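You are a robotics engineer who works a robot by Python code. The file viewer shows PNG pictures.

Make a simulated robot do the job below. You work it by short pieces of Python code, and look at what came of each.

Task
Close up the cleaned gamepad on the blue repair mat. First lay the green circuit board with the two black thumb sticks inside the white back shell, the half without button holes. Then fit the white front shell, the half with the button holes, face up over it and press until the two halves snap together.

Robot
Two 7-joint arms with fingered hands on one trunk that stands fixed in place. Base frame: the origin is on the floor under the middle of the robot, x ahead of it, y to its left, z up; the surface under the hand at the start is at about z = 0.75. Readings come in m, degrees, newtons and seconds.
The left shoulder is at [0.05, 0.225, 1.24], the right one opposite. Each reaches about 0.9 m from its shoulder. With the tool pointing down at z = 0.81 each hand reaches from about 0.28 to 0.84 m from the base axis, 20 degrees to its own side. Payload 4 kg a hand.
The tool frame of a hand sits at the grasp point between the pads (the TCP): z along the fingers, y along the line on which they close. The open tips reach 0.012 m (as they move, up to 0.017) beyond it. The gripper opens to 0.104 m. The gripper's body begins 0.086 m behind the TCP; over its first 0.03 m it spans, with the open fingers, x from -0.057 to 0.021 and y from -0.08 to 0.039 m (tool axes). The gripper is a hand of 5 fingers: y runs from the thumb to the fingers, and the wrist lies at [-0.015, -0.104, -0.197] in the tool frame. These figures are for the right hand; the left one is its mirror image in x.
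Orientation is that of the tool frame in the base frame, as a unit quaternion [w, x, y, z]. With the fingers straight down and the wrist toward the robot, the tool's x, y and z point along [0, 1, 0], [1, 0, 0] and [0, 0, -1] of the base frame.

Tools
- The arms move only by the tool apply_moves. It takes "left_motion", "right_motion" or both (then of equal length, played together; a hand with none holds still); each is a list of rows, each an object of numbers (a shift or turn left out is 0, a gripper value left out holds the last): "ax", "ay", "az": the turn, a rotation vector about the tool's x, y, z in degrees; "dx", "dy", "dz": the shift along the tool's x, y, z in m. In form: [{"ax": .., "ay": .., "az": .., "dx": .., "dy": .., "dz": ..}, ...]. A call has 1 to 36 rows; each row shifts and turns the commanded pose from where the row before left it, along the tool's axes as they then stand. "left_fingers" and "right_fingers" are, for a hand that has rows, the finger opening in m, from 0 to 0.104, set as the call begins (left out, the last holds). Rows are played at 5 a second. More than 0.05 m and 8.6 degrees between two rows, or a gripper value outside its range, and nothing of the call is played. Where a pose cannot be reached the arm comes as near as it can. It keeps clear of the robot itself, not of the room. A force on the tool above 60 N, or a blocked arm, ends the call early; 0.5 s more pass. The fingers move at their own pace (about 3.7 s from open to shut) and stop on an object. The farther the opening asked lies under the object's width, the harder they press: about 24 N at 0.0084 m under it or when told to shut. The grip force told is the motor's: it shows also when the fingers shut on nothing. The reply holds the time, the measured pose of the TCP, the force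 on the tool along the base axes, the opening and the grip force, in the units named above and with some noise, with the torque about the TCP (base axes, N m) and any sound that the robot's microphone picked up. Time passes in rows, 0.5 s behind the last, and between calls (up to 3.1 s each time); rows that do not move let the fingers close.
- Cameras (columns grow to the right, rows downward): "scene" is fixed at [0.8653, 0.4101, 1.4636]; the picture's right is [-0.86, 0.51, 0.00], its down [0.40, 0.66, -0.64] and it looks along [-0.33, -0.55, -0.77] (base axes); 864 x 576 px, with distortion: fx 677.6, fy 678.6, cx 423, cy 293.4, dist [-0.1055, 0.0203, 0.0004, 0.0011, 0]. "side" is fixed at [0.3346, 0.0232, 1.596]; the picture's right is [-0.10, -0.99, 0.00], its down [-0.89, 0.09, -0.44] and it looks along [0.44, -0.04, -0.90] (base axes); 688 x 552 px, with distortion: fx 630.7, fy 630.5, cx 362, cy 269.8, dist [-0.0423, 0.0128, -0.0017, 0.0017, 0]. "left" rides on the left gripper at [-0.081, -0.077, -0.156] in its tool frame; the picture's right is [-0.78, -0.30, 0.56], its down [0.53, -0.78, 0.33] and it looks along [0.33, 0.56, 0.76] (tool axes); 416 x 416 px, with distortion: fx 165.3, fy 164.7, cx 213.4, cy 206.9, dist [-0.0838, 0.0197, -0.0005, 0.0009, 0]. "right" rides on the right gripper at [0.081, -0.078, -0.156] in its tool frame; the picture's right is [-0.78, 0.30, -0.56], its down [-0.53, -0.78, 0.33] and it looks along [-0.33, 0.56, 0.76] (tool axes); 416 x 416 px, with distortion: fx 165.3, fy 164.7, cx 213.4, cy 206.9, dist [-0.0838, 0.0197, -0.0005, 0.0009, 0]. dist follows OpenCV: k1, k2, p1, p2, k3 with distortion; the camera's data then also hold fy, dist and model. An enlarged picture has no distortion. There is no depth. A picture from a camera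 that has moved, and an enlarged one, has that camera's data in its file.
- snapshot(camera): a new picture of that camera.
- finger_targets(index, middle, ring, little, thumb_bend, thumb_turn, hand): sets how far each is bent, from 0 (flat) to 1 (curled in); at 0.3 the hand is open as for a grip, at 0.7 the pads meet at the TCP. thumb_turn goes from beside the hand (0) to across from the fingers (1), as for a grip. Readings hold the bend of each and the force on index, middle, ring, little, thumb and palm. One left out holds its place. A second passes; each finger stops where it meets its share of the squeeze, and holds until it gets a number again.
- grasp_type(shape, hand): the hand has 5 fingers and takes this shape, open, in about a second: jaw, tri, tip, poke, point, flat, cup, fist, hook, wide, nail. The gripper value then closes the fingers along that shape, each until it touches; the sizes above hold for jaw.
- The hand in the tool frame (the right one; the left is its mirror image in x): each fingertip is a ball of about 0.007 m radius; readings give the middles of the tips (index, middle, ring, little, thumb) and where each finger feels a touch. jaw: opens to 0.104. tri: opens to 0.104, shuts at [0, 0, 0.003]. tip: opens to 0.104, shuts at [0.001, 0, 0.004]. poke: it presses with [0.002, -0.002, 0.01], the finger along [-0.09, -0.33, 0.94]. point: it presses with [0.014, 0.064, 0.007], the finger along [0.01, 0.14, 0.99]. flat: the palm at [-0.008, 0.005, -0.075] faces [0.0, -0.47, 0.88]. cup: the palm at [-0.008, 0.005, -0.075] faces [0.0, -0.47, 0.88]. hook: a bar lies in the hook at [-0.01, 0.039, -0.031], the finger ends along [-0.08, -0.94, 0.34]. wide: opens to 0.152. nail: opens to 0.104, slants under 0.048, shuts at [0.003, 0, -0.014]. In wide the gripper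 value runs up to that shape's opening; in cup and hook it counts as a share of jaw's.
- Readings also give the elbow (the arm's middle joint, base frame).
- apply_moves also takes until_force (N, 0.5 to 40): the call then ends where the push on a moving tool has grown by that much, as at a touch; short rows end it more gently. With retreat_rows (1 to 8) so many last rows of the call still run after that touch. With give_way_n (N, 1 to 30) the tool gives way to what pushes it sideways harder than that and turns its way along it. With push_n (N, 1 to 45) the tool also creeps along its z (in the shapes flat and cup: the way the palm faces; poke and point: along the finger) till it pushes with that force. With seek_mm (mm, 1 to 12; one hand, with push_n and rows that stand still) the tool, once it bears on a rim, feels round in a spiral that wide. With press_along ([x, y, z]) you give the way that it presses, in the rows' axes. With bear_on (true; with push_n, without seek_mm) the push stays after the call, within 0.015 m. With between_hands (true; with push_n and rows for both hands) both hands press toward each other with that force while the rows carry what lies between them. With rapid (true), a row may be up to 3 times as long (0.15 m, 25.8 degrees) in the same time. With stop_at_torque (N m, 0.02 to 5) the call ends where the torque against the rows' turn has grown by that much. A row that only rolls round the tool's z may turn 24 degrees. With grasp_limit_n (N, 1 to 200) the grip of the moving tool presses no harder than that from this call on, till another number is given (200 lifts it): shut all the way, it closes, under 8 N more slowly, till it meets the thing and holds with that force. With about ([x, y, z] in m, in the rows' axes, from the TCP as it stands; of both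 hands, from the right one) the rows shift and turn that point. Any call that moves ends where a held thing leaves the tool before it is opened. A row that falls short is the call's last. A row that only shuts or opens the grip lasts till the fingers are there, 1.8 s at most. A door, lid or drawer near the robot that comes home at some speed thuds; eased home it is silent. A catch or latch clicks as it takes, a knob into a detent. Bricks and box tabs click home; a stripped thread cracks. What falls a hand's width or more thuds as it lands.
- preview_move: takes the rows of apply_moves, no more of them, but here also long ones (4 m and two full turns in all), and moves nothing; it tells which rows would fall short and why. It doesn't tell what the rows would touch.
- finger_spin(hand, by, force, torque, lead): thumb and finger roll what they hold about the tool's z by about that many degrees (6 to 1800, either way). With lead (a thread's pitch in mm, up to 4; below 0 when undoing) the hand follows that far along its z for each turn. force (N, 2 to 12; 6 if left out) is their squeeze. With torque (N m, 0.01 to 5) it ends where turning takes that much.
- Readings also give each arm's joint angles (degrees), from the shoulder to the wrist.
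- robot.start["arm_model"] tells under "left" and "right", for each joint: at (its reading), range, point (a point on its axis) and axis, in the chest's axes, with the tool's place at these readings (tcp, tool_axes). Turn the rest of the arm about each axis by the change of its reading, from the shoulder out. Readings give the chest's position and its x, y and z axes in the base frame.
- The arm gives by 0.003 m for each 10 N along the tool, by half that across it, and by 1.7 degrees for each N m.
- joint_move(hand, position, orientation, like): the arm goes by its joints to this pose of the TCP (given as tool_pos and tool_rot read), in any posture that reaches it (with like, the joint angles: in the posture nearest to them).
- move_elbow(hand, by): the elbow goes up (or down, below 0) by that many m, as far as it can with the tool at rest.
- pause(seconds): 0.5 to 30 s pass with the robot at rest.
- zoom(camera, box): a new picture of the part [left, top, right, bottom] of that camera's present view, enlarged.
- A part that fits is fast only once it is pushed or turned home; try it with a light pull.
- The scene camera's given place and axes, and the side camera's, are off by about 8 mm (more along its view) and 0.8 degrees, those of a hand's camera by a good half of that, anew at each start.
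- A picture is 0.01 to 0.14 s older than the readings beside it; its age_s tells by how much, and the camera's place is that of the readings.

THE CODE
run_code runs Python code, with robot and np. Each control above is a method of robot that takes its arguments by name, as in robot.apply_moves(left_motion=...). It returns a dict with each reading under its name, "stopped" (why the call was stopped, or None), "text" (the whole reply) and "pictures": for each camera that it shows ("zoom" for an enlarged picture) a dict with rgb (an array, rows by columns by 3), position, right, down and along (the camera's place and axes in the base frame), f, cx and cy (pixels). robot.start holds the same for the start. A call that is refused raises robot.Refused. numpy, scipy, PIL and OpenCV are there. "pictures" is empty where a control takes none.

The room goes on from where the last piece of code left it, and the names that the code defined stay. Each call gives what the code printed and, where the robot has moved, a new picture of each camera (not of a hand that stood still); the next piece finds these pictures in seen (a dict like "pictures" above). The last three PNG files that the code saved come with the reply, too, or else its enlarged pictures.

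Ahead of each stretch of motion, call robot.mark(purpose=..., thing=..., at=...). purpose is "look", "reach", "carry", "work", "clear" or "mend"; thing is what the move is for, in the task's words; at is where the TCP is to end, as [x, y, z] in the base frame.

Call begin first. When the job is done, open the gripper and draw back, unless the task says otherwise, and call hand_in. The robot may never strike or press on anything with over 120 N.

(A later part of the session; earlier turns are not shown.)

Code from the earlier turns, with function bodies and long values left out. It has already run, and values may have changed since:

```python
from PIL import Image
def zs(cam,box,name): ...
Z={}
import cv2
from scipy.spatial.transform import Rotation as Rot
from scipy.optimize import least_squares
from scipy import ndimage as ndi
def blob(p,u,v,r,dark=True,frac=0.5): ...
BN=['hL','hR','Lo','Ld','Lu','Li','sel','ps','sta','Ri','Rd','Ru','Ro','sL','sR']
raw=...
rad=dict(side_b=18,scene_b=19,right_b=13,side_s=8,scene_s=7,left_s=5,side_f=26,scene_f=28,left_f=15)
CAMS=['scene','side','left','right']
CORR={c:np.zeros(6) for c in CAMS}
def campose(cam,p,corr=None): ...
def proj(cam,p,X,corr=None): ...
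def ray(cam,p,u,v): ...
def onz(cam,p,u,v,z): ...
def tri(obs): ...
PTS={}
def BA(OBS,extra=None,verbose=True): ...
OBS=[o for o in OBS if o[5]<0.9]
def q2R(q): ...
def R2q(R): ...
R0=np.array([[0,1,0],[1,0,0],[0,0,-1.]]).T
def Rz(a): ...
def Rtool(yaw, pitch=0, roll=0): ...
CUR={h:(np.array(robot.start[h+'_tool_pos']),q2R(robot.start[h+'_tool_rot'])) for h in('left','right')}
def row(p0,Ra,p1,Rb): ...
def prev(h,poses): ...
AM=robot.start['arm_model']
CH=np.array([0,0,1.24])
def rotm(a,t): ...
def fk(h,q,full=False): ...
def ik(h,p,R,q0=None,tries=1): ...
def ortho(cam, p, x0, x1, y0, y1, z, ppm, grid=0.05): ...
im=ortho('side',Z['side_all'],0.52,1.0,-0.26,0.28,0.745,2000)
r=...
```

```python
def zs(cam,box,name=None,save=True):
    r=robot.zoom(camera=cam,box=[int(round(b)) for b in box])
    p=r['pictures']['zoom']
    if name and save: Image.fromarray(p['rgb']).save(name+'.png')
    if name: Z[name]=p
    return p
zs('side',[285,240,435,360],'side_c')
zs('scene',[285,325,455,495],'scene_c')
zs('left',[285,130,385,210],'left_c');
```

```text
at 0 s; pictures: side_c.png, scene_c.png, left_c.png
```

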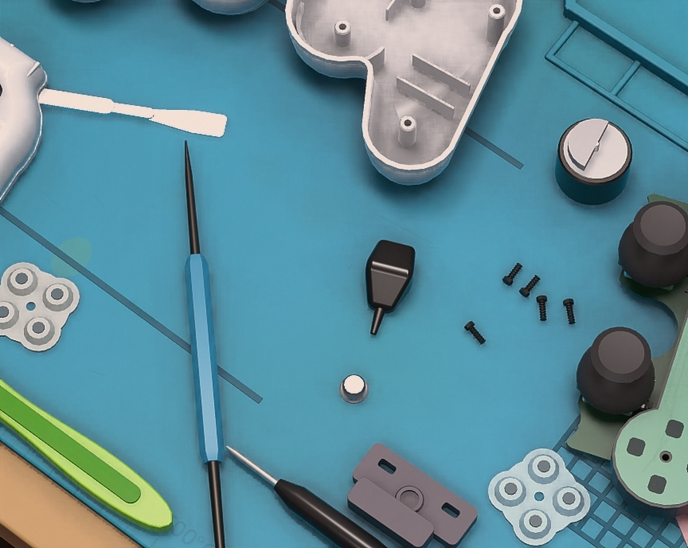

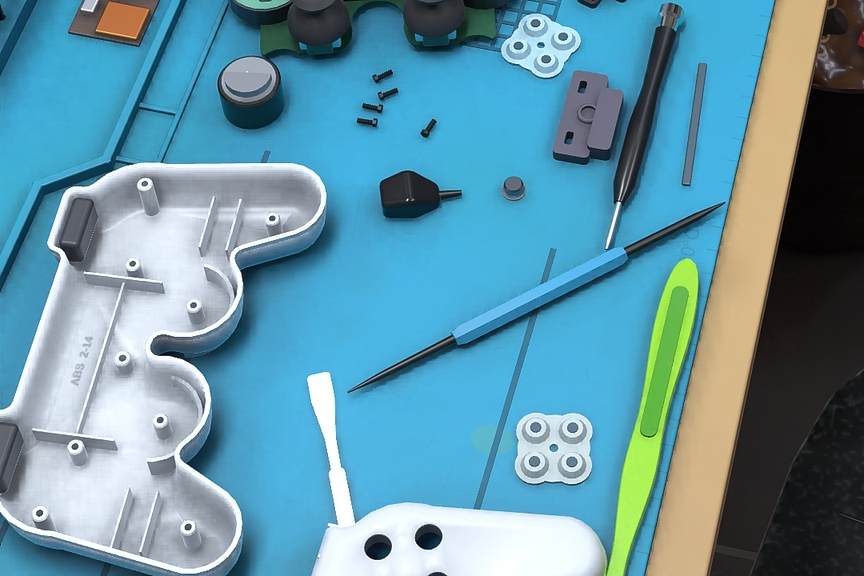

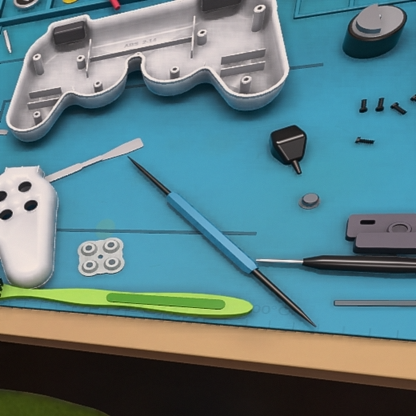

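```python
def t2(a,b,k='c'): return tri([('side',Z['side_'+k],*a),('scene',Z['scene_'+k],*b)])
CL={}
for n,a,b in [('probe tip',(186,140),(348,392)),('probe h0',(196,256),(454,338)),('probe h1',(214,460),(626,253)),('spud a',(227,116),(307,376)),('spud b',(224,137),(331,372)),
 ('motor top',(597,144),(248,71)),('plug tip',(374,335),(462,193)),('cap',(353,385),(513,185)),('screw1',(513,273),(367,122)),('screw5',(475,333),(429,127)),('line end',(261,402),(553,249)),('line2',(521,167),(267,151)),('sil',(31,306),(553,448))]:
    CL[n]=t2(a,b);print(n,CL[n])
print('stickL',t2((299,125),(314,282),'b'),'stickR',t2((245,291),(524,267),'b'))
print('pcb',t2((173,411),(639,364),'b'),t2((280,87),(219,393),'b'))
def frame(L,Rr):
    L=np.array([PTS[n] for n in L]);Rr=np.array([PTS[n] for n in Rr])
    d=(Rr-L).sum(0);yaw=np.degrees(np.arctan2(d[1],d[0]))
    return yaw
def T(o,a):
    M=np.eye(4);M[:3,:3]=Rz(a);M[:3,3]=o;return M
def ap(M,X): return np.asarray(X)@M[:3,:3].T+M[:3,3]
inv=np.linalg.inv
ZM=0.7455
def mk(L,Rr,o):
    c=(PTS[o[0]]+PTS[o[1]])/2;return T([c[0],c[1],ZM],frame(L,Rr))
TS=mk(['P1','P2','P3','P4'],['P8','P7','P9','P6'],('P4','P6'))
TB=mk(['Lo','Ld','Lu','Li'],['Ro','Rd','Ru','Ri'],('hL','hR'))
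TF=mk(['fsel','fRi'],['fsta','fRo'],('fsel','fsta'))
for M,ns in((TS,['P%d'%i for i in range(1,10)]),(TB,BN),(TF,['fsel','fsta','fRi','fRo','fRu','fRd'])):
    print(M[:3,3],np.degrees(np.arctan2(M[1,1],M[0,1])))
    for n in ns: print('  ',n,ap(inv(M),PTS[n])*1000)
def lortho(cam,p,M,z,ext=(-.09,.09,-.06,.065),ppm=5000,grid=0.01):
    W,H=int((ext[1]-ext[0])*ppm),int((ext[3]-ext[2])*ppm)
    vv,uu=np.mgrid[0:H,0:W]
    X=ap(M,np.stack([ext[0]+uu/ppm,ext[3]-vv/ppm,np.full(vv.shape,z)],-1).reshape(-1,3))
    uv=proj(cam,p,X).reshape(H,W,2).astype(np.float32)
    im=cv2.remap(p['rgb'],uv[...,0],uv[...,1],cv2.INTER_CUBIC)
    if grid:
        for x in np.arange(np.ceil(ext[0]/grid),ext[1]/grid)*grid:
            u=int(round((x-ext[0])*ppm))
            cv2.putText(im,'%d'%round(x*1000),(u-8,10),0,0.35,(255,255,0),1)
            for y in np.arange(np.ceil(ext[2]/grid),ext[3]/grid)*grid:
                v=int(round((ext[3]-y)*ppm));cv2.circle(im,(u,v),1,(255,0,0),-1)
                if u<5: cv2.putText(im,'%d'%round(y*1000),(2,v+4),0,0.35,(255,255,0),1)
    return im
ims=[]
for z in(0.017,0.019,0.021,0.023):
    a=lortho('side',Z['side_s'],TS,z,ppm=3000,grid=0).mean(2);b=lortho('scene',Z['scene_s'],TS,z,ppm=3000,grid=0).mean(2)
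    ims.append(np.stack([a*1.2,b,b],-1).clip(0,255).astype(np.uint8))
Image.fromarray(np.vstack([np.hstack(ims[:2]),np.hstack(ims[2:])])).save('sweep.png')
```

```text
probe tip [0.7634 0.0343 0.7504]
probe h0 [0.7215 0.0343 0.7504]
probe h1 [0.6513 0.0345 0.7502]
spud a [0.7726 0.0201 0.7474]
spud b [0.7648 0.0221 0.7468]
motor top [ 0.7399 -0.0971  0.7675]
plug tip [ 0.6899 -0.02    0.7469]
cap [ 0.6725 -0.0116  0.7499]
screw1 [ 0.7066 -0.0667  0.7472]
screw5 [ 0.6871 -0.0521  0.7476]
line end [0.6717 0.0176 0.7451]
line2 [ 0.7449 -0.0745  0.7459]
sil [0.7109 0.0879 0.7474]
stickL [ 0.7047 -0.1118  0.7783] stickR [ 0.6636 -0.0928  0.7779]
pcb [ 0.6459 -0.0754  0.7507] [ 0.7287 -0.1141  0.7509]
[ 0.8109 -0.0028  0.7455] -37.87135640630935
   P1 [-64.7528  28.1056  20.7654]
   P2 [-36.1446  26.1234  12.0251]
   P3 [-60.3568 -20.0958  14.5579]
   P4 [-22.6209  -0.0037  11.871 ]
   P5 [ 0.0467 20.1023  9.2704]
   P6 [22.6209  0.0037 11.5841]
   P7 [36.2679 26.1194 11.5955]
   P8 [64.9727 28.1044 19.9764]
   P9 [ 60.3185 -20.0979  13.7704]
[ 0.6744 -0.1225  0.7455] -114.95722523696996
   hL [-43.2124   0.0095  14.3899]
   hR [43.2124 -0.0095 13.8748]
   Lo [-52.838   -0.0298  14.5944]
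   Ld [-43.2659  -9.6193  14.5898]
   Lu [-43.2966   9.5318  14.5023]
   Li [-33.7474  -0.0301  14.5075]
   sel [-13.1545   2.9802  14.3539]
   ps [-0.0796 -0.0421 14.3207]
   sta [12.9834  2.981  14.1905]
   Ri [33.5915 -0.0456 14.0826]
   Rd [43.1532 -9.6073 14.0553]
   Ru [43.1302  9.5415 13.9439]
   Ro [52.694 -0.036 13.932]
   sL [-47.2367  15.612   14.312 ]
   sR [47.2253 15.6186 13.7285]
[0.8086 0.1412 0.7455] -52.30608818890231
   fsel [-12.8733  -2.1624  17.8685]
   fsta [12.8733  2.1624 17.9519]
   fRi [35.0573  8.9675 18.0602]
   fRo [58.348   4.6428 18.0043]
   fRu [48.894  18.456  18.1959]
   fRd [44.5157 -4.8528 17.8847]
at 0 s; pictures: sweep.png
```

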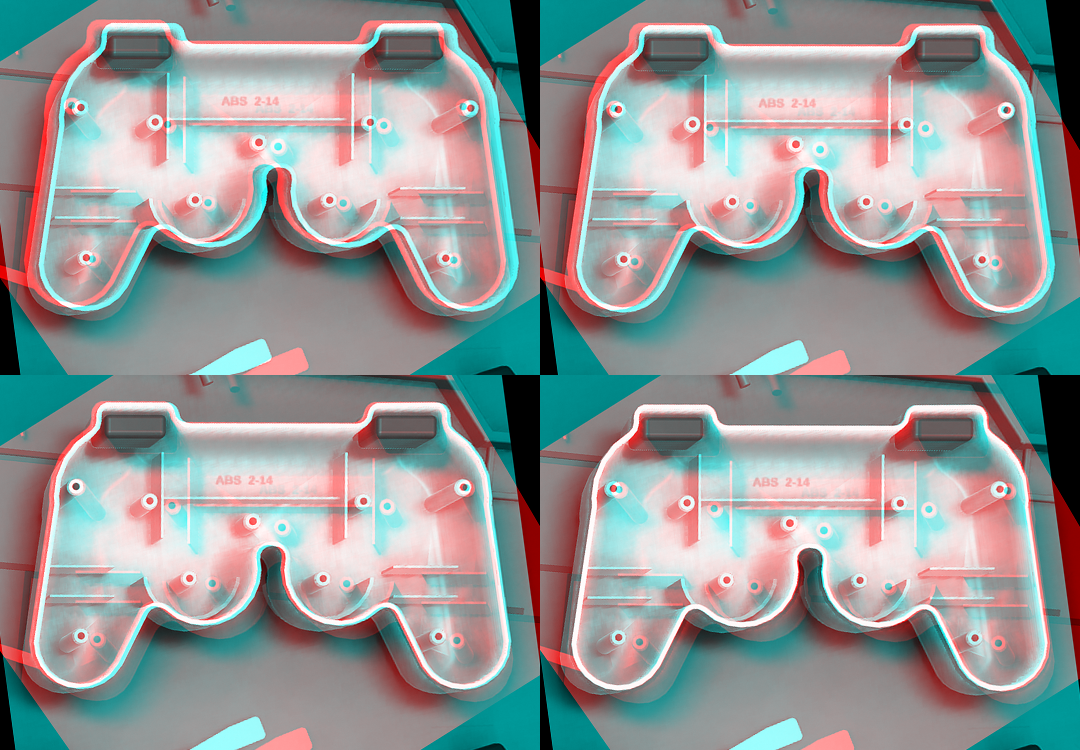

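```python
def level(P,cr):
    r=[(P[a][2]-P[b][2])/1e-4 for a,b in(('P1','P8'),('P2','P7'),('P3','P9'),('P4','P6'))]
    zz=np.array([P[n][2] for n in BN[2:13]]);r+=list((zz-zz.mean())/1e-4)
    return np.array(r)
s=BA(OBS,level,verbose=False)
for c in CAMS: print(c,CORR[c][:3]*1000,np.degrees(CORR[c][3:]))
def matz():
    return np.array([t2((601,215),(253,115),'b'),t2((601,238),(276,109),'b'),t2((663,515),(568,10),'s'),t2((261,402),(553,249))])
def frames():
    global ZM,TS,TB,TF
    ZM=matz()[:,2].mean()
    TS=mk(['P1','P2','P3','P4'],['P8','P7','P9','P6'],('P4','P6'))
    TB=mk(['Lo','Ld','Lu','Li'],['Ro','Rd','Ru','Ri'],('hL','hR'))
    TF=mk(['fsel'],['fsta'],('fsel','fsta'))
    for M in(TS,TB,TF): print(M[:3,3],np.degrees(np.arctan2(M[1,1],M[0,1])))
frames();print(matz())
for n in ['P1','P2','P3','P4','P5','ps','fsel','fsta','fRi','fRo','fRu','fRd']: print(n,round((PTS[n][2]-ZM)*1000,2),end='; ')
Image.fromarray(lortho('side',Z['side_s'],TS,0.0225)).save('oS.png')
Image.fromarray(np.vstack([lortho('side',Z['side_b'],TB,0.0142,ext=(-.08,.08,-.045,.03)),lortho('scene',Z['scene_b'],TB,0.005,ext=(-.08,.08,-.045,.03))])).save('oB.png')
Image.fromarray(np.vstack([lortho('side',Z['side_f'],TF,0.0195,ext=(-.09,.09,-.075,.04)),lortho('left',Z['left_f'],TF,0.002,ext=(-.09,.09,-.075,.04))])).save('oF.png')
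```

```text
scene [-8.2293 -2.3934 -3.5226] [ 0.6119 -0.3915 -0.6778]
side [-1.6145  0.4705  5.989 ] [ 0.3884  0.158  -0.0947]
left [-0.2141  0.9048 -2.3814] [-0.1751  0.1903  0.0575]
right [-0.854   0.436  -0.0114] [-0.0578 -0.0388  0.0176]
[ 0.8092 -0.003   0.7467] -37.90519328782103
[ 0.6729 -0.1225  0.7467] -114.89202479426409
[0.8069 0.1407 0.7467] -42.78181431300078
[[ 0.6864 -0.1876  0.7472]
 [ 0.6807 -0.1868  0.7467]
 [ 0.7433 -0.0748  0.7464]
 [ 0.6699  0.0173  0.7463]]
P1 19.42; P2 10.89; P3 13.36; P4 10.87; P5 8.37; ps 14.64; fsel 16.43; fsta 16.68; fRi 16.94; fRo 17.05; fRu 17.16; fRd 16.84;
at 0 s; pictures: oS.png, oB.png, oF.png
```

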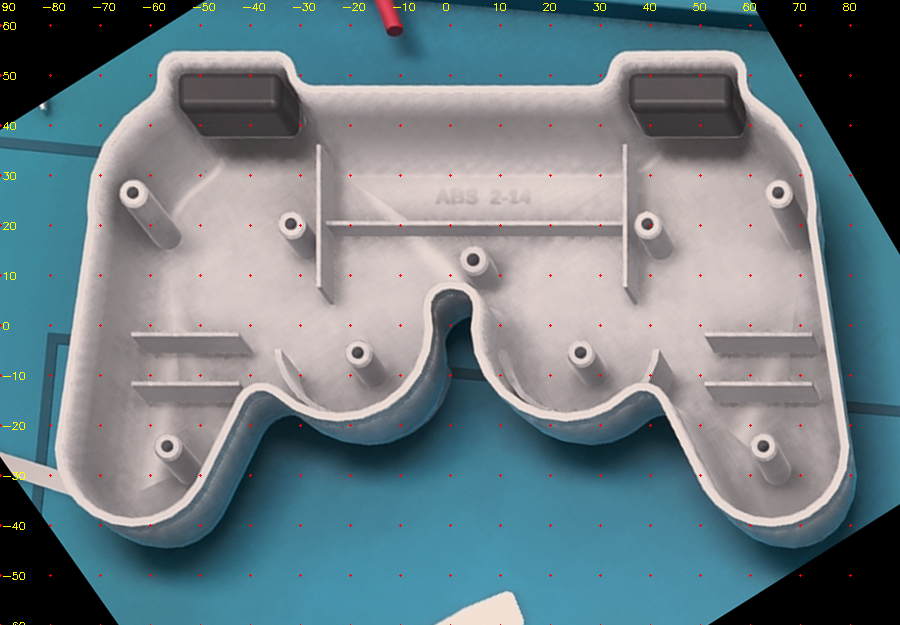

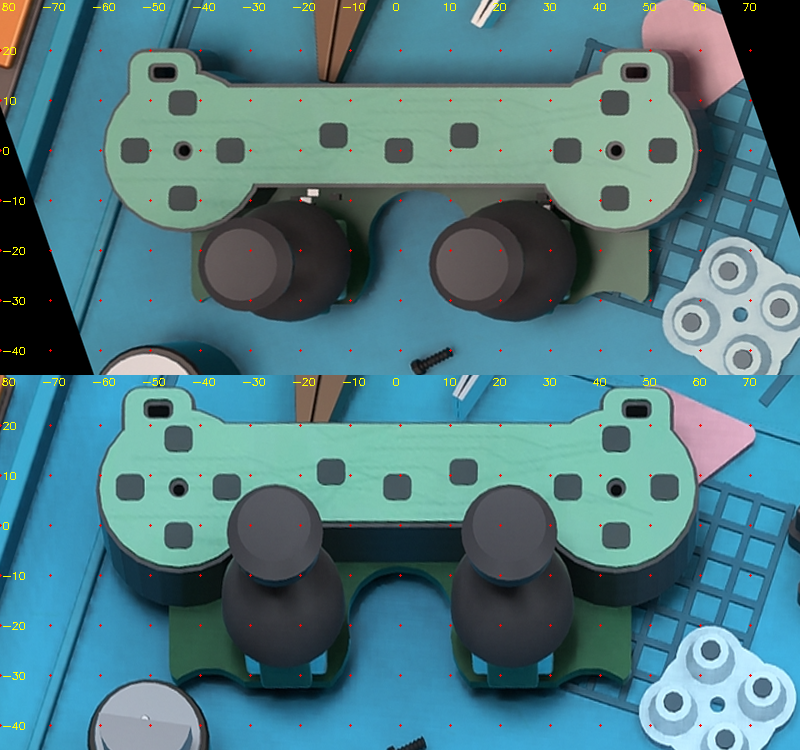

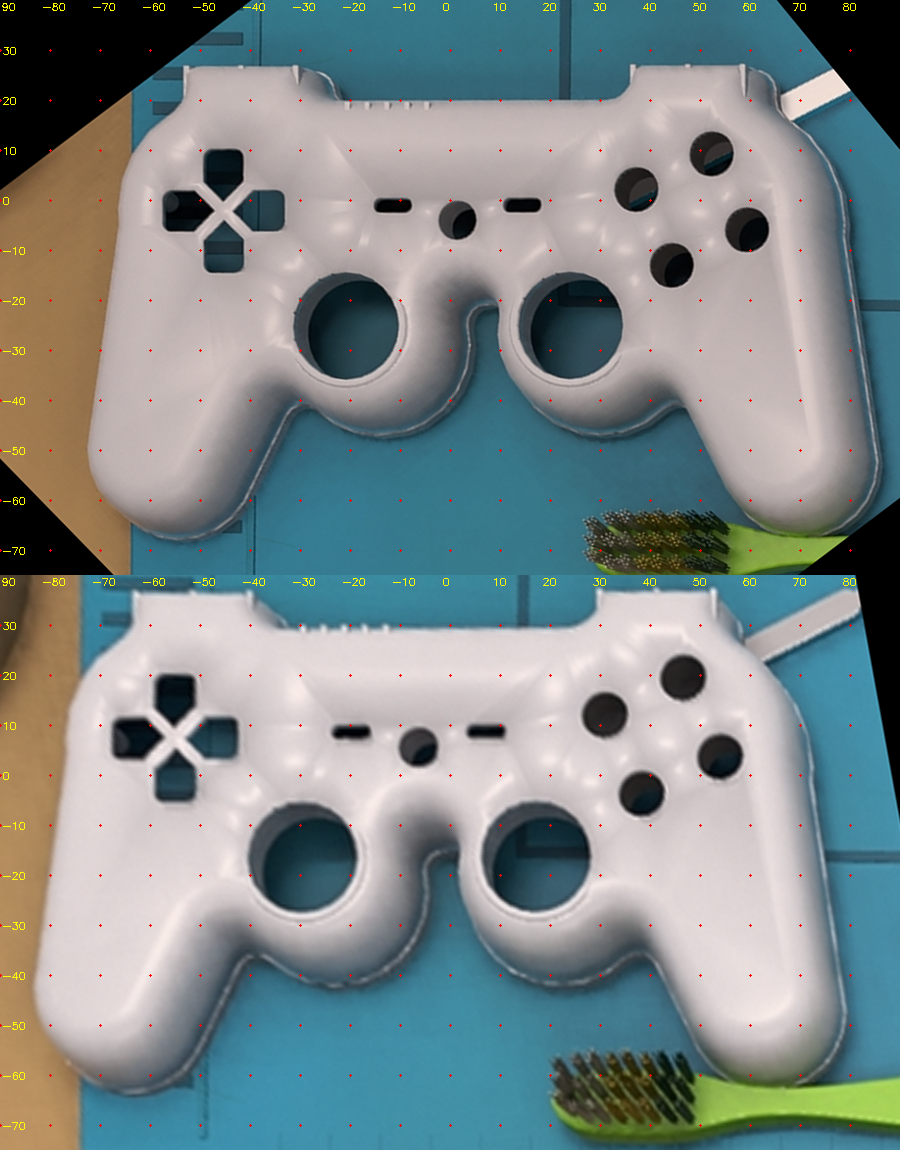

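```python
half=[(0,48),(30,48),(32,50),(33,54),(36,55),(56,55),(58.5,53.5),(59,47),(65,42),(71,33),(73,26),(73,20),(76,0),(79.3,-24),(78,-31),(74,-36.5),(68,-39.3),(63,-39.5),(57,-38),(51,-33),(46,-24),(41,-14.5),(38.5,-13),(35,-14.5),(29,-18),(22.6,-19),(16,-18),(10,-14),(5.5,-8),(3.7,0),(3.5,5),(0,7.5)]
OUT=np.array(half+[(-x,y) for x,y in half[-2:0:-1]])/1000
# signed distance field of outline (0.5 mm cells)
m=np.zeros((1000,1000),np.uint8);cv2.fillPoly(m,[np.round(OUT*2000+500).astype(np.int32)],1)
SDF=(ndi.distance_transform_edt(1-m)-ndi.distance_transform_edt(m))/2000
def sdf(P):
    P=np.asarray(P);i=np.clip(np.round(P[...,:2]*2000+500).astype(int),0,999);return SDF[i[...,1],i[...,0]]
def poly(px,z,n=6,close=True):
    P=np.array([onz('side',Z['side_c'],u,v,ZM+z) for u,v in px])
    Q=np.roll(P,-1,0)
    if not close: P,Q=P[:-1],Q[:-1]
    return np.concatenate([P+(Q-P)*t for t in np.linspace(0,1,n)])
mt=t2((597,144),(248,71))
OBST={'spudger':poly([(42,89),(150,107),(227,116),(224,137),(150,122),(40,103)],0.0015,12),
'probe':poly([(186,140),(201,255),(222,458),(206,461),(189,256)],0.005,20),
'plug':poly([(378,240),(415,245),(414,275),(397,308),(376,335),(367,303),(365,265)],0.006),
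'screws':np.vstack([poly(a,0.002) for a in([(519,263),(506,283)],[(537,275),(522,295)],[(542,296),(544,320)],[(568,299),(573,324)],[(467,323),(484,343)])]),
'motor':np.array([[mt[0]+.013*np.cos(a),mt[1]+.013*np.sin(a),ZM+.02] for a in np.linspace(0,6.28,24)]),
'sil':poly([(25,262),(78,290),(55,350),(-15,325)],0.003),
'ridge':poly([(575,22),(546,58),(688,150)],0.0015,20,False)}
inset=dict(spudger=.004,probe=.001,plug=.001,screws=.003,motor=0,sil=.003,ridge=.004)
OP=np.vstack([OBST[k][:,:2] for k in OBST]);OI=np.concatenate([[inset[k]]*len(OBST[k]) for k in OBST]);OK_=np.concatenate([[k]*len(OBST[k]) for k in OBST])
SL=np.array([.05,.225]);SR=np.array([.05,-.225])
xs,ys=np.meshgrid(np.arange(.70,.84,.002),np.arange(-.08,.08,.002));C=np.stack([xs.ravel(),ys.ravel()],1)
for skip in([],['spudger']):
  print('skip',skip)
  sel=~np.isin(OK_,skip)
  for yaw in range(-180,180,10):
    R=Rz(yaw-90)[:2,:2]
    cl=(sdf((OP[sel][None]-C[:,None])@R)+OI[sel]).min(1)
    ok=cl>0.003
    if not ok.any(): continue
    c=C[ok];mid=c+R@[0,.015]
    dl=np.linalg.norm(mid-SL,axis=1);dr=np.linalg.norm(mid-SR,axis=1)
    i=np.argmin(dl+dr)
    if dl[i]+dr[i]<1.59: print(yaw,c[i],'mid L/R',dl[i].round(3),dr[i].round(3),'G2 L',np.linalg.norm(c[i]+R@[.04,.02]-SL).round(3),'stick R',np.linalg.norm(c[i]+R@[.0226,0]-SR).round(3))
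```

```text
skip []
-150 [ 0.822 -0.036] mid L/R 0.805 0.78 G2 L 0.772 stick R 0.789
-140 [ 0.814 -0.046] mid L/R 0.803 0.771 G2 L 0.766 stick R 0.775
-130 [ 0.814 -0.052] mid L/R 0.808 0.771 G2 L 0.768 stick R 0.77
-120 [ 0.814 -0.05 ] mid L/R 0.809 0.774 G2 L 0.769 stick R 0.767
-110 [ 0.796 -0.038] mid L/R 0.791 0.761 G2 L 0.751 stick R 0.75
-100 [ 0.798 -0.02 ] mid L/R 0.789 0.769 G2 L 0.751 stick R 0.755
-90 [ 0.796 -0.01 ] mid L/R 0.787 0.772 G2 L 0.751 stick R 0.755
-80 [0.792 0.002] mid L/R 0.782 0.774 G2 L 0.749 stick R 0.754
-70 [0.79  0.008] mid L/R 0.78 0.777 G2 L 0.752 stick R 0.753
-60 [0.79  0.012] mid L/R 0.781 0.78 G2 L 0.758 stick R 0.755
-50 [0.79  0.016] mid L/R 0.781 0.784 G2 L 0.764 stick R 0.757
-40 [0.794 0.018] mid L/R 0.786 0.791 G2 L 0.775 stick R 0.764
-30 [ 0.786 -0.006] mid L/R 0.786 0.778 G2 L 0.783 stick R 0.752
-20 [0.794 0.028] mid L/R 0.785 0.798 G2 L 0.787 stick R 0.772
-10 [0.796 0.036] mid L/R 0.785 0.803 G2 L 0.793 stick R 0.78
20 [ 0.794 -0.056] mid L/R 0.807 0.778 G2 L 0.837 stick R 0.766
30 [ 0.786 -0.056] mid L/R 0.797 0.77 G2 L 0.832 stick R 0.762
40 [ 0.796 -0.054] mid L/R 0.804 0.779 G2 L 0.841 stick R 0.776
50 [ 0.794 -0.072] mid L/R 0.806 0.771 G2 L 0.845 stick R 0.774
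60 [ 0.79  -0.068] mid L/R 0.798 0.767 G2 L 0.839 stick R 0.773
70 [ 0.792 -0.06 ] mid L/R 0.795 0.768 G2 L 0.835 stick R 0.779
80 [ 0.792 -0.054] mid L/R 0.79 0.767 G2 L 0.829 stick R 0.782
90 [ 0.796 -0.034] mid L/R 0.785 0.774 G2 L 0.822 stick R 0.792
100 [ 0.798 -0.024] mid L/R 0.781 0.776 G2 L 0.815 stick R 0.797
110 [ 0.8   -0.022] mid L/R 0.78 0.776 G2 L 0.81 stick R 0.8
120 [ 0.802 -0.018] mid L/R 0.779 0.776 G2 L 0.803 stick R 0.802
130 [ 0.8   -0.018] mid L/R 0.776 0.772 G2 L 0.794 stick R 0.799
140 [ 0.81  -0.008] mid L/R 0.781 0.782 G2 L 0.793 stick R 0.809
150 [ 0.808 -0.012] mid L/R 0.78 0.777 G2 L 0.785 stick R 0.804
160 [ 0.814 -0.016] mid L/R 0.786 0.78 G2 L 0.784 stick R 0.805
170 [ 0.822 -0.016] mid L/R 0.794 0.786 G2 L 0.785 stick R 0.81
skip ['spudger']
-180 [0.812 0.006] mid L/R 0.778 0.782 G2 L 0.763 stick R 0.803
-170 [0.808 0.06 ] mid L/R 0.762 0.795 G2 L 0.743 stick R 0.814
-160 [0.8   0.076] mid L/R 0.752 0.793 G2 L 0.727 stick R 0.809
-150 [0.794 0.078] mid L/R 0.747 0.788 G2 L 0.717 stick R 0.801
-140 [0.798 0.07 ] mid L/R 0.755 0.79 G2 L 0.72 stick R 0.797
-130 [0.8   0.068] mid L/R 0.759 0.792 G2 L 0.722 stick R 0.795
-120 [ 0.798 -0.038] mid L/R 0.79 0.761 G2 L 0.75 stick R 0.755
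-110 [ 0.796 -0.038] mid L/R 0.791 0.761 G2 L 0.751 stick R 0.75
-100 [ 0.798 -0.02 ] mid L/R 0.789 0.769 G2 L 0.751 stick R 0.755
-90 [ 0.796 -0.01 ] mid L/R 0.787 0.772 G2 L 0.751 stick R 0.755
-80 [0.792 0.002] mid L/R 0.782 0.774 G2 L 0.749 stick R 0.754
-70 [0.788 0.014] mid L/R 0.776 0.776 G2 L 0.748 stick R 0.753
-60 [0.78  0.024] mid L/R 0.768 0.774 G2 L 0.745 stick R 0.749
-50 [0.78  0.026] mid L/R 0.769 0.777 G2 L 0.752 stick R 0.751
-40 [0.778 0.03 ] mid L/R 0.767 0.779 G2 L 0.756 stick R 0.752
-30 [ 0.772 -0.012] mid L/R 0.775 0.763 G2 L 0.772 stick R 0.737
-20 [ 0.766 -0.006] mid L/R 0.767 0.761 G2 L 0.772 stick R 0.735
-10 [ 0.772 -0.004] mid L/R 0.772 0.768 G2 L 0.783 stick R 0.745
0 [0.762 0.034] mid L/R 0.752 0.772 G2 L 0.768 stick R 0.75
10 [0.772 0.04 ] mid L/R 0.759 0.784 G2 L 0.781 stick R 0.765
20 [0.764 0.074] mid L/R 0.743 0.789 G2 L 0.768 stick R 0.773
30 [0.756 0.076] mid L/R 0.733 0.782 G2 L 0.763 stick R 0.771
40 [0.778 0.078] mid L/R 0.752 0.803 G2 L 0.786 stick R 0.796
50 [0.788 0.038] mid L/R 0.768 0.796 G2 L 0.806 stick R 0.795
60 [0.788 0.044] mid L/R 0.764 0.797 G2 L 0.804 stick R 0.8
70 [ 0.792 -0.06 ] mid L/R 0.795 0.768 G2 L 0.835 stick R 0.779
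80 [ 0.792 -0.054] mid L/R 0.79 0.767 G2 L 0.829 stick R 0.782
90 [ 0.796 -0.034] mid L/R 0.785 0.774 G2 L 0.822 stick R 0.792
100 [ 0.798 -0.018] mid L/R 0.78 0.778 G2 L 0.813 stick R 0.799
110 [ 0.796 -0.014] mid L/R 0.774 0.774 G2 L 0.804 stick R 0.798
120 [ 0.796 -0.006] mid L/R 0.77 0.774 G2 L 0.795 stick R 0.799
130 [ 0.798 -0.012] mid L/R 0.772 0.772 G2 L 0.79 stick R 0.798
140 [ 0.796 -0.008] mid L/R 0.768 0.769 G2 L 0.78 stick R 0.796
150 [ 0.798 -0.006] mid L/R 0.768 0.769 G2 L 0.773 stick R 0.796
160 [ 0.8   -0.008] mid L/R 0.77 0.769 G2 L 0.768 stick R 0.794
170 [ 0.806 -0.004] mid L/R 0.775 0.774 G2 L 0.766 stick R 0.798
at 0 s; pictures: none, as the robot has not moved
```

```python
def wrist(h,p,R): return np.asarray(p)+R@np.array([-0.015 if h=='right' else 0.015,-0.1044,-0.1973])
def sh(h): return np.array([.05,.225 if h=='left' else -.225,1.24])
def ext(h,p,R): return np.linalg.norm(wrist(h,p,R)-sh(h))
for pi in(0,12):
  for d in (np.arange(0.720,0.742,0.004) if pi==0 else np.arange(0.748,0.77,0.004)):
    a=np.radians(17);p=np.array([.05+d*np.cos(a),-.225+d*np.sin(a),0.786]);R=Rtool(10,pi)
    r=prev('right',[(p+[0,0,.04],R),(p,R)]);print(pi,round(d,3),round(ext('right',p,R),4),r['text'].split('\n')[0][:150])
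im=ortho('side',Z['side_all'],0.62,0.93,-0.17,0.2,ZM,2600)
def drawo(im,M,c,x1=0.93,y1=0.2,ppm=2600):
    P=ap(M,np.c_[OUT,np.zeros(len(OUT))]);cv2.polylines(im,[np.stack([(y1-P[:,1])*ppm,(x1-P[:,0])*ppm],1).astype(np.int32)],True,c,1,cv2.LINE_AA)
drawo(im,TS,(255,255,255));drawo(im,T([.79,.008,ZM],-160),(255,0,0));drawo(im,T([.796,-.01,ZM],-180),(0,0,255))
Image.fromarray(im).save('map.png')
print('dome',ap(inv(TB),t2((290,160),(322,325),'b'))*1000,ap(inv(TB),t2((237,324),(529,312),'b'))*1000)
print('cap',ap(inv(TB),t2((299,125),(314,282),'b'))*1000,ap(inv(TB),t2((245,291),(524,267),'b'))*1000)
zs('scene',[560,300,800,500],'scene_lh');zs('scene',[270,0,440,150],'scene_rh');
```

```text
0 0.72 0.666 every row is in reach
0 0.724 0.6697 every row is in reach
0 0.728 0.6734 every row is in reach
0 0.732 0.6771 every row is in reach
0 0.736 0.6808 every row is in reach
0 0.74 0.6845 right hand would fall short: row 2 (row 2: the arm is stretched; short by 0.006 m and 0.0 degrees; no clear posture reaches the last pose from here)
12 0.748 0.667 every row is in reach
12 0.752 0.6706 every row is in reach
12 0.756 0.6742 every row is in reach
12 0.76 0.6779 every row is in reach
12 0.764 0.6815 every row is in reach
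12 0.768 0.6852 right hand would fall short: row 2 (row 2: joint 4 at its end (1 is at the shoulder); short by 0.008 m and 0.0 degrees; no clear posture reaches the l
dome [-22.0903 -22.1161  16.2871] [ 22.9848 -21.9933  15.6084]
cap [-22.9838 -22.4065  32.7919] [ 22.2251 -22.2902  32.673 ]
at 0 s; pictures: scene, side, map.png, scene_lh.png, scene_rh.png
```

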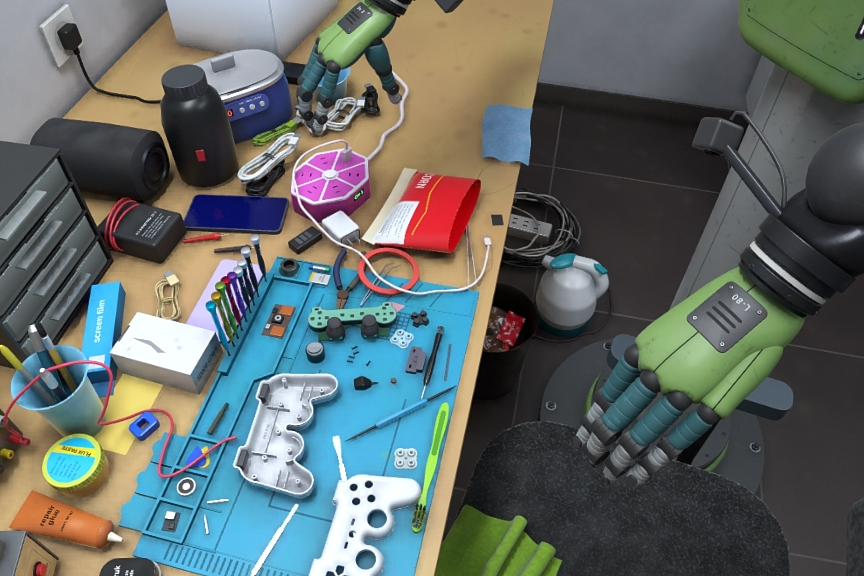

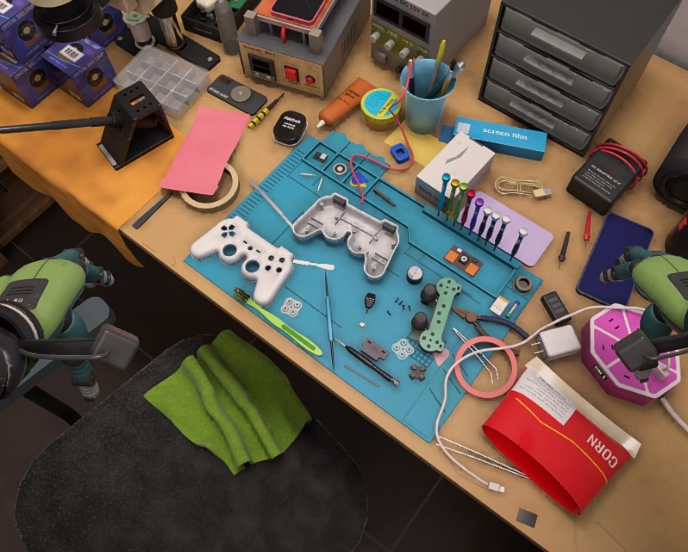

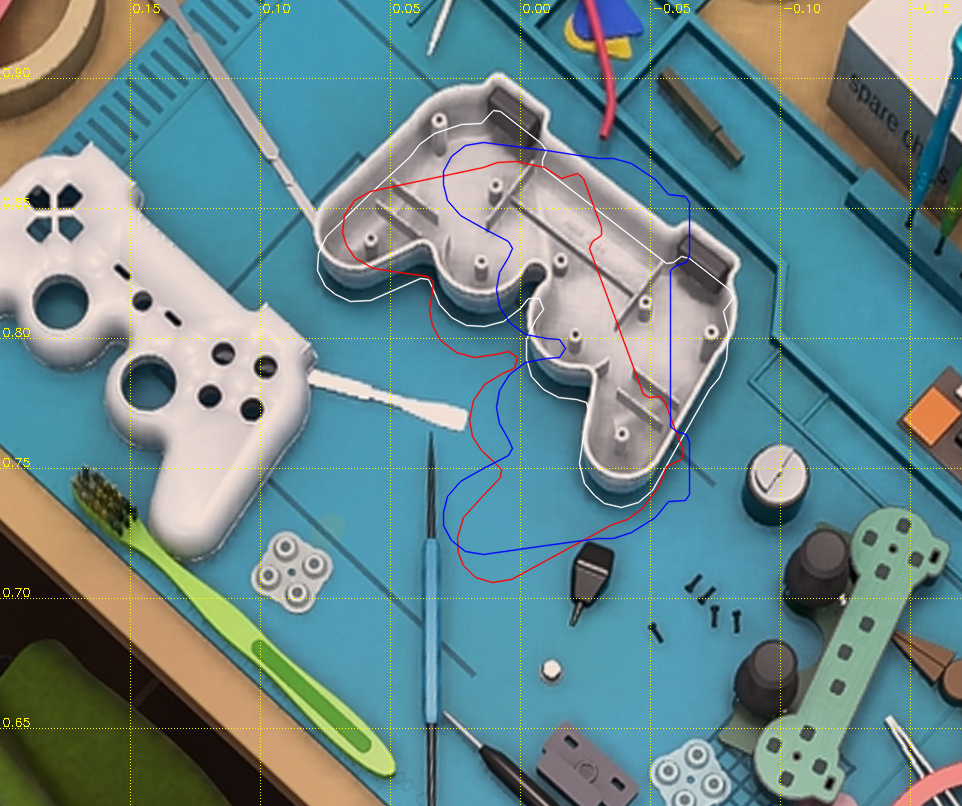

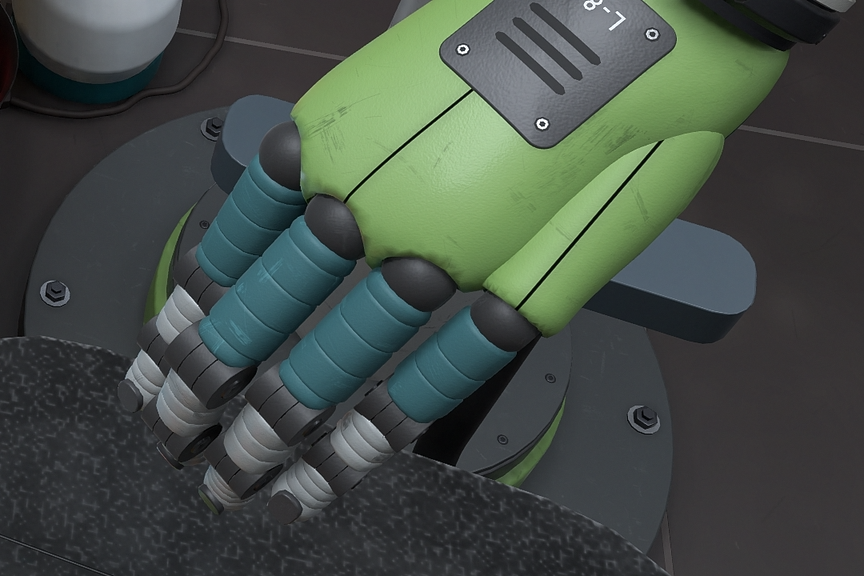

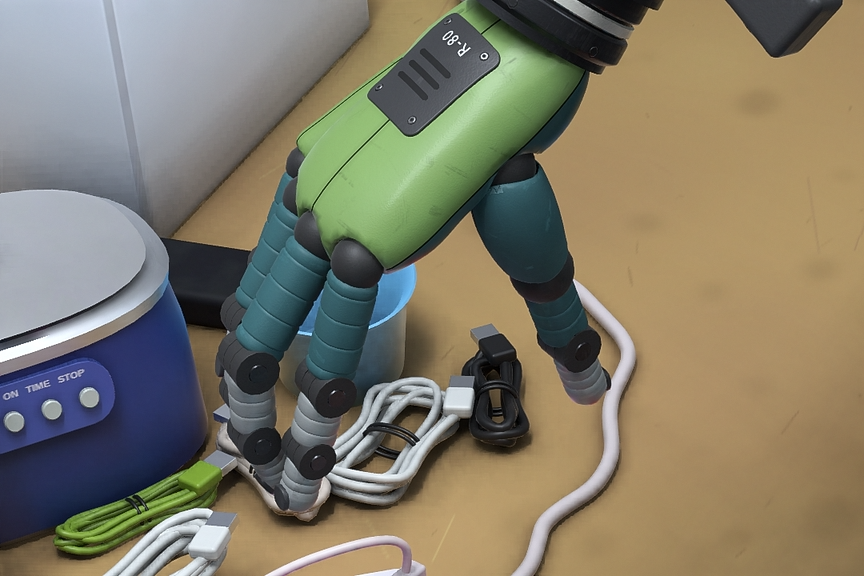

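```python
from scipy.spatial.transform import Slerp
from scipy.interpolate import PchipInterpolator
CUR={h:(np.array(robot.start[h+'_tool_pos']),R0.copy()) for h in('left','right')}
LAST={'r':robot.start}
def Rt(yaw,pitch=0,roll=0): return Rtool(yaw,pitch,roll)
def path(h,way,step=0.035,turn=7.0,n=None,start=None):
    c=start or CUR[h]
    P=np.array([c[0]]+[np.array(w[0],float) for w in way]);Rs=Rot.from_matrix([c[1]]+[w[1] for w in way])
    d=np.maximum(np.linalg.norm(np.diff(P,axis=0),axis=1)/step,np.degrees((Rs[:-1].inv()*Rs[1:]).magnitude())/turn)+1e-6
    s=np.r_[0,np.cumsum(d)]
    n=n or max(2,int(np.ceil(s[-1]*1.3)))
    t=np.arange(1,n+1)/n;t=0.5*t+0.5*(3*t*t-2*t**3);t=np.clip(t*s[-1],0,s[-1])
    return list(zip(PchipInterpolator(s,P)(t),Slerp(s,Rs)(t).as_matrix()))
def rows_of(h,poses):
    rows=[];c=CUR[h]
    for p,R in poses: rows.append(row(c[0],c[1],p,R));c=(p,R)
    return rows
def show(h,r):
    p=np.array(r[h+'_tool_pos']);R=q2R(r[h+'_tool_rot'])
    print('t',r['time_s'],'stopped:',r['stopped'],'| pos',p,'err mm',((p-CUR[h][0])*1000).round(1),'rot err',np.degrees(Rot.from_matrix(R@CUR[h][1].T).as_rotvec()).round(2))
    print('  F',r[h+'_force'],'T',r[h+'_ft_torque'],'w',r[h+'_gripper_width'],'grip',r[h+'_gripper_force'],'ff',r[h+'_finger forces'])
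    print('  tips',r[h+'_fingertips'],'q',r[h+'_joint angles'])
    for k in r:
        if k not in robot.start and k!='pictures': print('  ',k,':',r[k])
    for l in r['text'].split('\n'):
        if l.split(':')[0] not in r: print('  >',l)
def go(h,poses,fingers=None,still=0,**kw):
    rows=rows_of(h,poses)+[dict(dx=0.0)]*still
    a={h+'_motion':rows}
    if fingers is not None: a[h+'_fingers']=fingers
    r=robot.apply_moves(**a,**kw);LAST['r']=r
    if poses: CUR[h]=(np.array(poses[-1][0]),poses[-1][1])
    show(h,r)
    if r['stopped']: CUR[h]=(np.array(r[h+'_tool_pos']),q2R(r[h+'_tool_rot']))
    return r
def M4(p,R):
    M=np.eye(4);M[:3,:3]=R;M[:3,3]=p;return M
Rg=Rt(68,3,-26)
cg=ap(TS,[.063,-.022,.016]);pg=cg-Rg@[0,0,.0035]
print(pg,ext('right',pg,Rg),Rg)
hov=pg+np.array([-.006,-.003,.055])
ps=path('right',[(hov,Rg)])
print(len(ps),prev('right',ps+[(pg,Rg)])['text'])
q=AM['right']['at']
for p,R in ps+[(pg,Rg)]:
    e,q=ik('right',p,R,q);print(p,round(e,4),q.round(0))
```

```text
[ 0.7516 -0.0388  0.7658] 0.669981289177931 [[-0.8248  0.3741  0.4241]
 [ 0.358   0.9259 -0.1206]
 [-0.4378  0.0523 -0.8976]]
14 every row is in reach
right fingertips at the last pose, as now bent (base frame): [[0.77, 0.017, 0.763], [0.785, 0.011, 0.77], [0.797, 0.006, 0.781], [0.801, 0.001, 0.804], [0.731, -0.094, 0.761]]
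[ 0.5739 -0.285   0.9439] 0.0 [ 37.  50. -37. 107.  40. -74.  35.]
[ 0.584  -0.2707  0.9367] 0.0 [ 39.  49. -40. 105.  39. -72.  32.]
[ 0.596  -0.2537  0.928 ] 0.0 [ 41.  47. -43. 103.  38. -69.  29.]
[ 0.6096 -0.2344  0.9183] 0.0 [ 42.  44. -46. 100.  38. -66.  25.]
[ 0.6244 -0.2135  0.9077] 0.0 [ 44.  41. -49.  97.  37. -62.  20.]
[ 0.64   -0.1914  0.8965] 0.0 [ 45.  38. -51.  93.  37. -59.  14.]
[ 0.6559 -0.1688  0.8851] 0.0 [ 47.  35. -54.  88.  38. -55.   7.]
[ 0.6719 -0.1462  0.8737] 0.0 [ 49.  32. -56.  83.  40. -51.   0.]
[ 0.6874 -0.1242  0.8625] 0.0 [ 51.  28. -58.  77.  43. -47.  -8.]
[ 0.7022 -0.1033  0.8519] 0.0 [ 53.  25. -61.  71.  46. -43. -16.]
[ 0.7158 -0.084   0.8422] 0.0 [ 55.  21. -63.  64.  51. -40. -25.]
[ 0.7278 -0.067   0.8336] 0.0 [ 56.  17. -64.  58.  56. -37. -34.]
[ 0.7379 -0.0527  0.8263] 0.0 [ 58.  14. -66.  52.  62. -35. -43.]
[ 0.7456 -0.0418  0.8208] 0.0 [ 59.  11. -66.  46.  67. -34. -51.]
[ 0.7516 -0.0388  0.7658] 0.0 [ 57.   2. -61.  28.  77. -29. -71.]
at 0 s; pictures: scene, side
```

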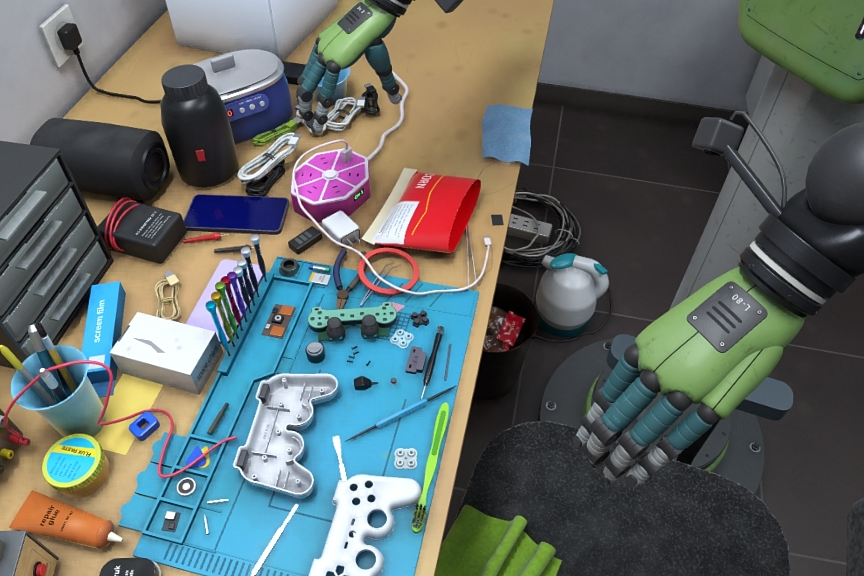

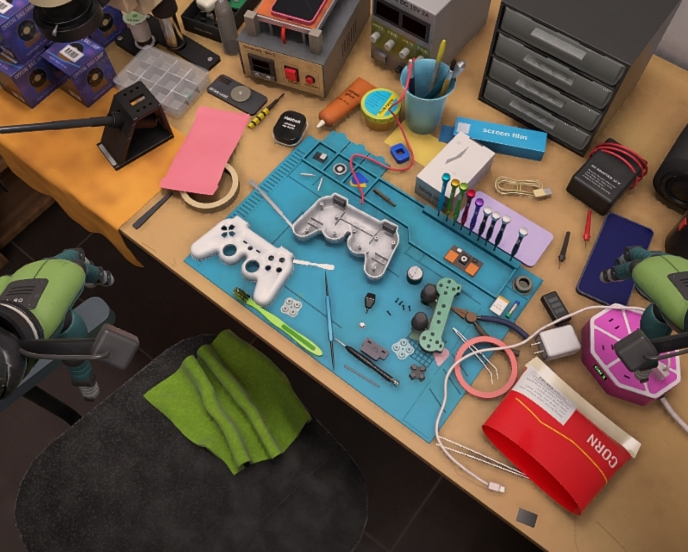

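```python
SZ=dict(scene=(864,576),side=(688,552),left=(416,416),right=(416,416))
def tiles(cam,x0,y0,x1,y1,k=5.0,ov=0.75):
    W,H=SZ[cam];w,h=W/k,H/k;out=[]
    for y in np.linspace(y0,y1-h,max(1,int(np.ceil((y1-y0-h)/(h*ov)))+1)):
        for x in np.linspace(x0,x1-w,max(1,int(np.ceil((x1-x0-w)/(w*ov)))+1)):
            out.append(zs(cam,[x,y,x+w,y+h]))
    return out
import time
t0=time.time()
VIEW={}
VIEW['side0']=('side',tiles('side',170,110,560,450))
VIEW['scene0']=('scene',tiles('scene',120,240,490,576))
VIEW['right0']=('right',tiles('right',0,10,210,250,k=4))
VIEW['left0']=('left',tiles('left',230,70,416,210,k=4))
print({k:len(v[1]) for k,v in VIEW.items()},time.time()-t0)
robot.mark(purpose='reach',thing='white back shell',at=[float(x) for x in pg])
r=robot.grasp_type(shape='tip',hand='right');show('right',r)
r=go('right',ps,fingers=0.048)
```

```text
{'side0': 16, 'scene0': 12, 'right0': 9, 'left0': 6} 40.54027199745178
t 0.9 stopped: None | pos [ 0.5661 -0.2959  0.9495] err mm [-0.1  0.   0.1] rot err [ 0.    0.   -0.08]
  F [0.7, 0.4, -0.3] T [0.02, 0.0, -0.02] w 0.1034 grip 0.1 ff [0.1, 0.0, 0.0, 0.1, 0.1, 0.0]
  tips [[-0.0001, 0.0585, 0.0035], [-0.009, -0.0027, -0.0431], [-0.0247, -0.0081, -0.0503], [-0.0361, -0.0098, -0.0563], [0.0003, -0.0592, 0.0024]] q [36.3, 51.6, -35.4, 108.2, 40.6, -75.7, 37.3]
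t 4.2 stopped: None | pos [ 0.7453 -0.0427  0.8219] err mm [-0.3 -0.9  1.1] rot err [-0.07 -0.04  0.18]
  F [0.4, -0.5, 0.2] T [-0.01, 0.03, -0.03] w 0.0478 grip 0.0 ff [0.0, 0.1, 0.1, 0.0, 0.0, 0.1]
  tips [[-0.0003, 0.0308, 0.0046], [-0.0095, -0.004, -0.0473], [-0.0247, -0.0073, -0.0547], [-0.0376, -0.0082, -0.0613], [0.0002, -0.0322, 0.0033]] q [56.8, 10.0, -60.5, 45.7, 63.3, -36.3, -53.2]
   right joints allow a turn about the tool's z of : [100.0, -30.0]
at 4 s; pictures: scene, right, side, 086_zoom.png, 087_zoom.png, 088_zoom.png
```

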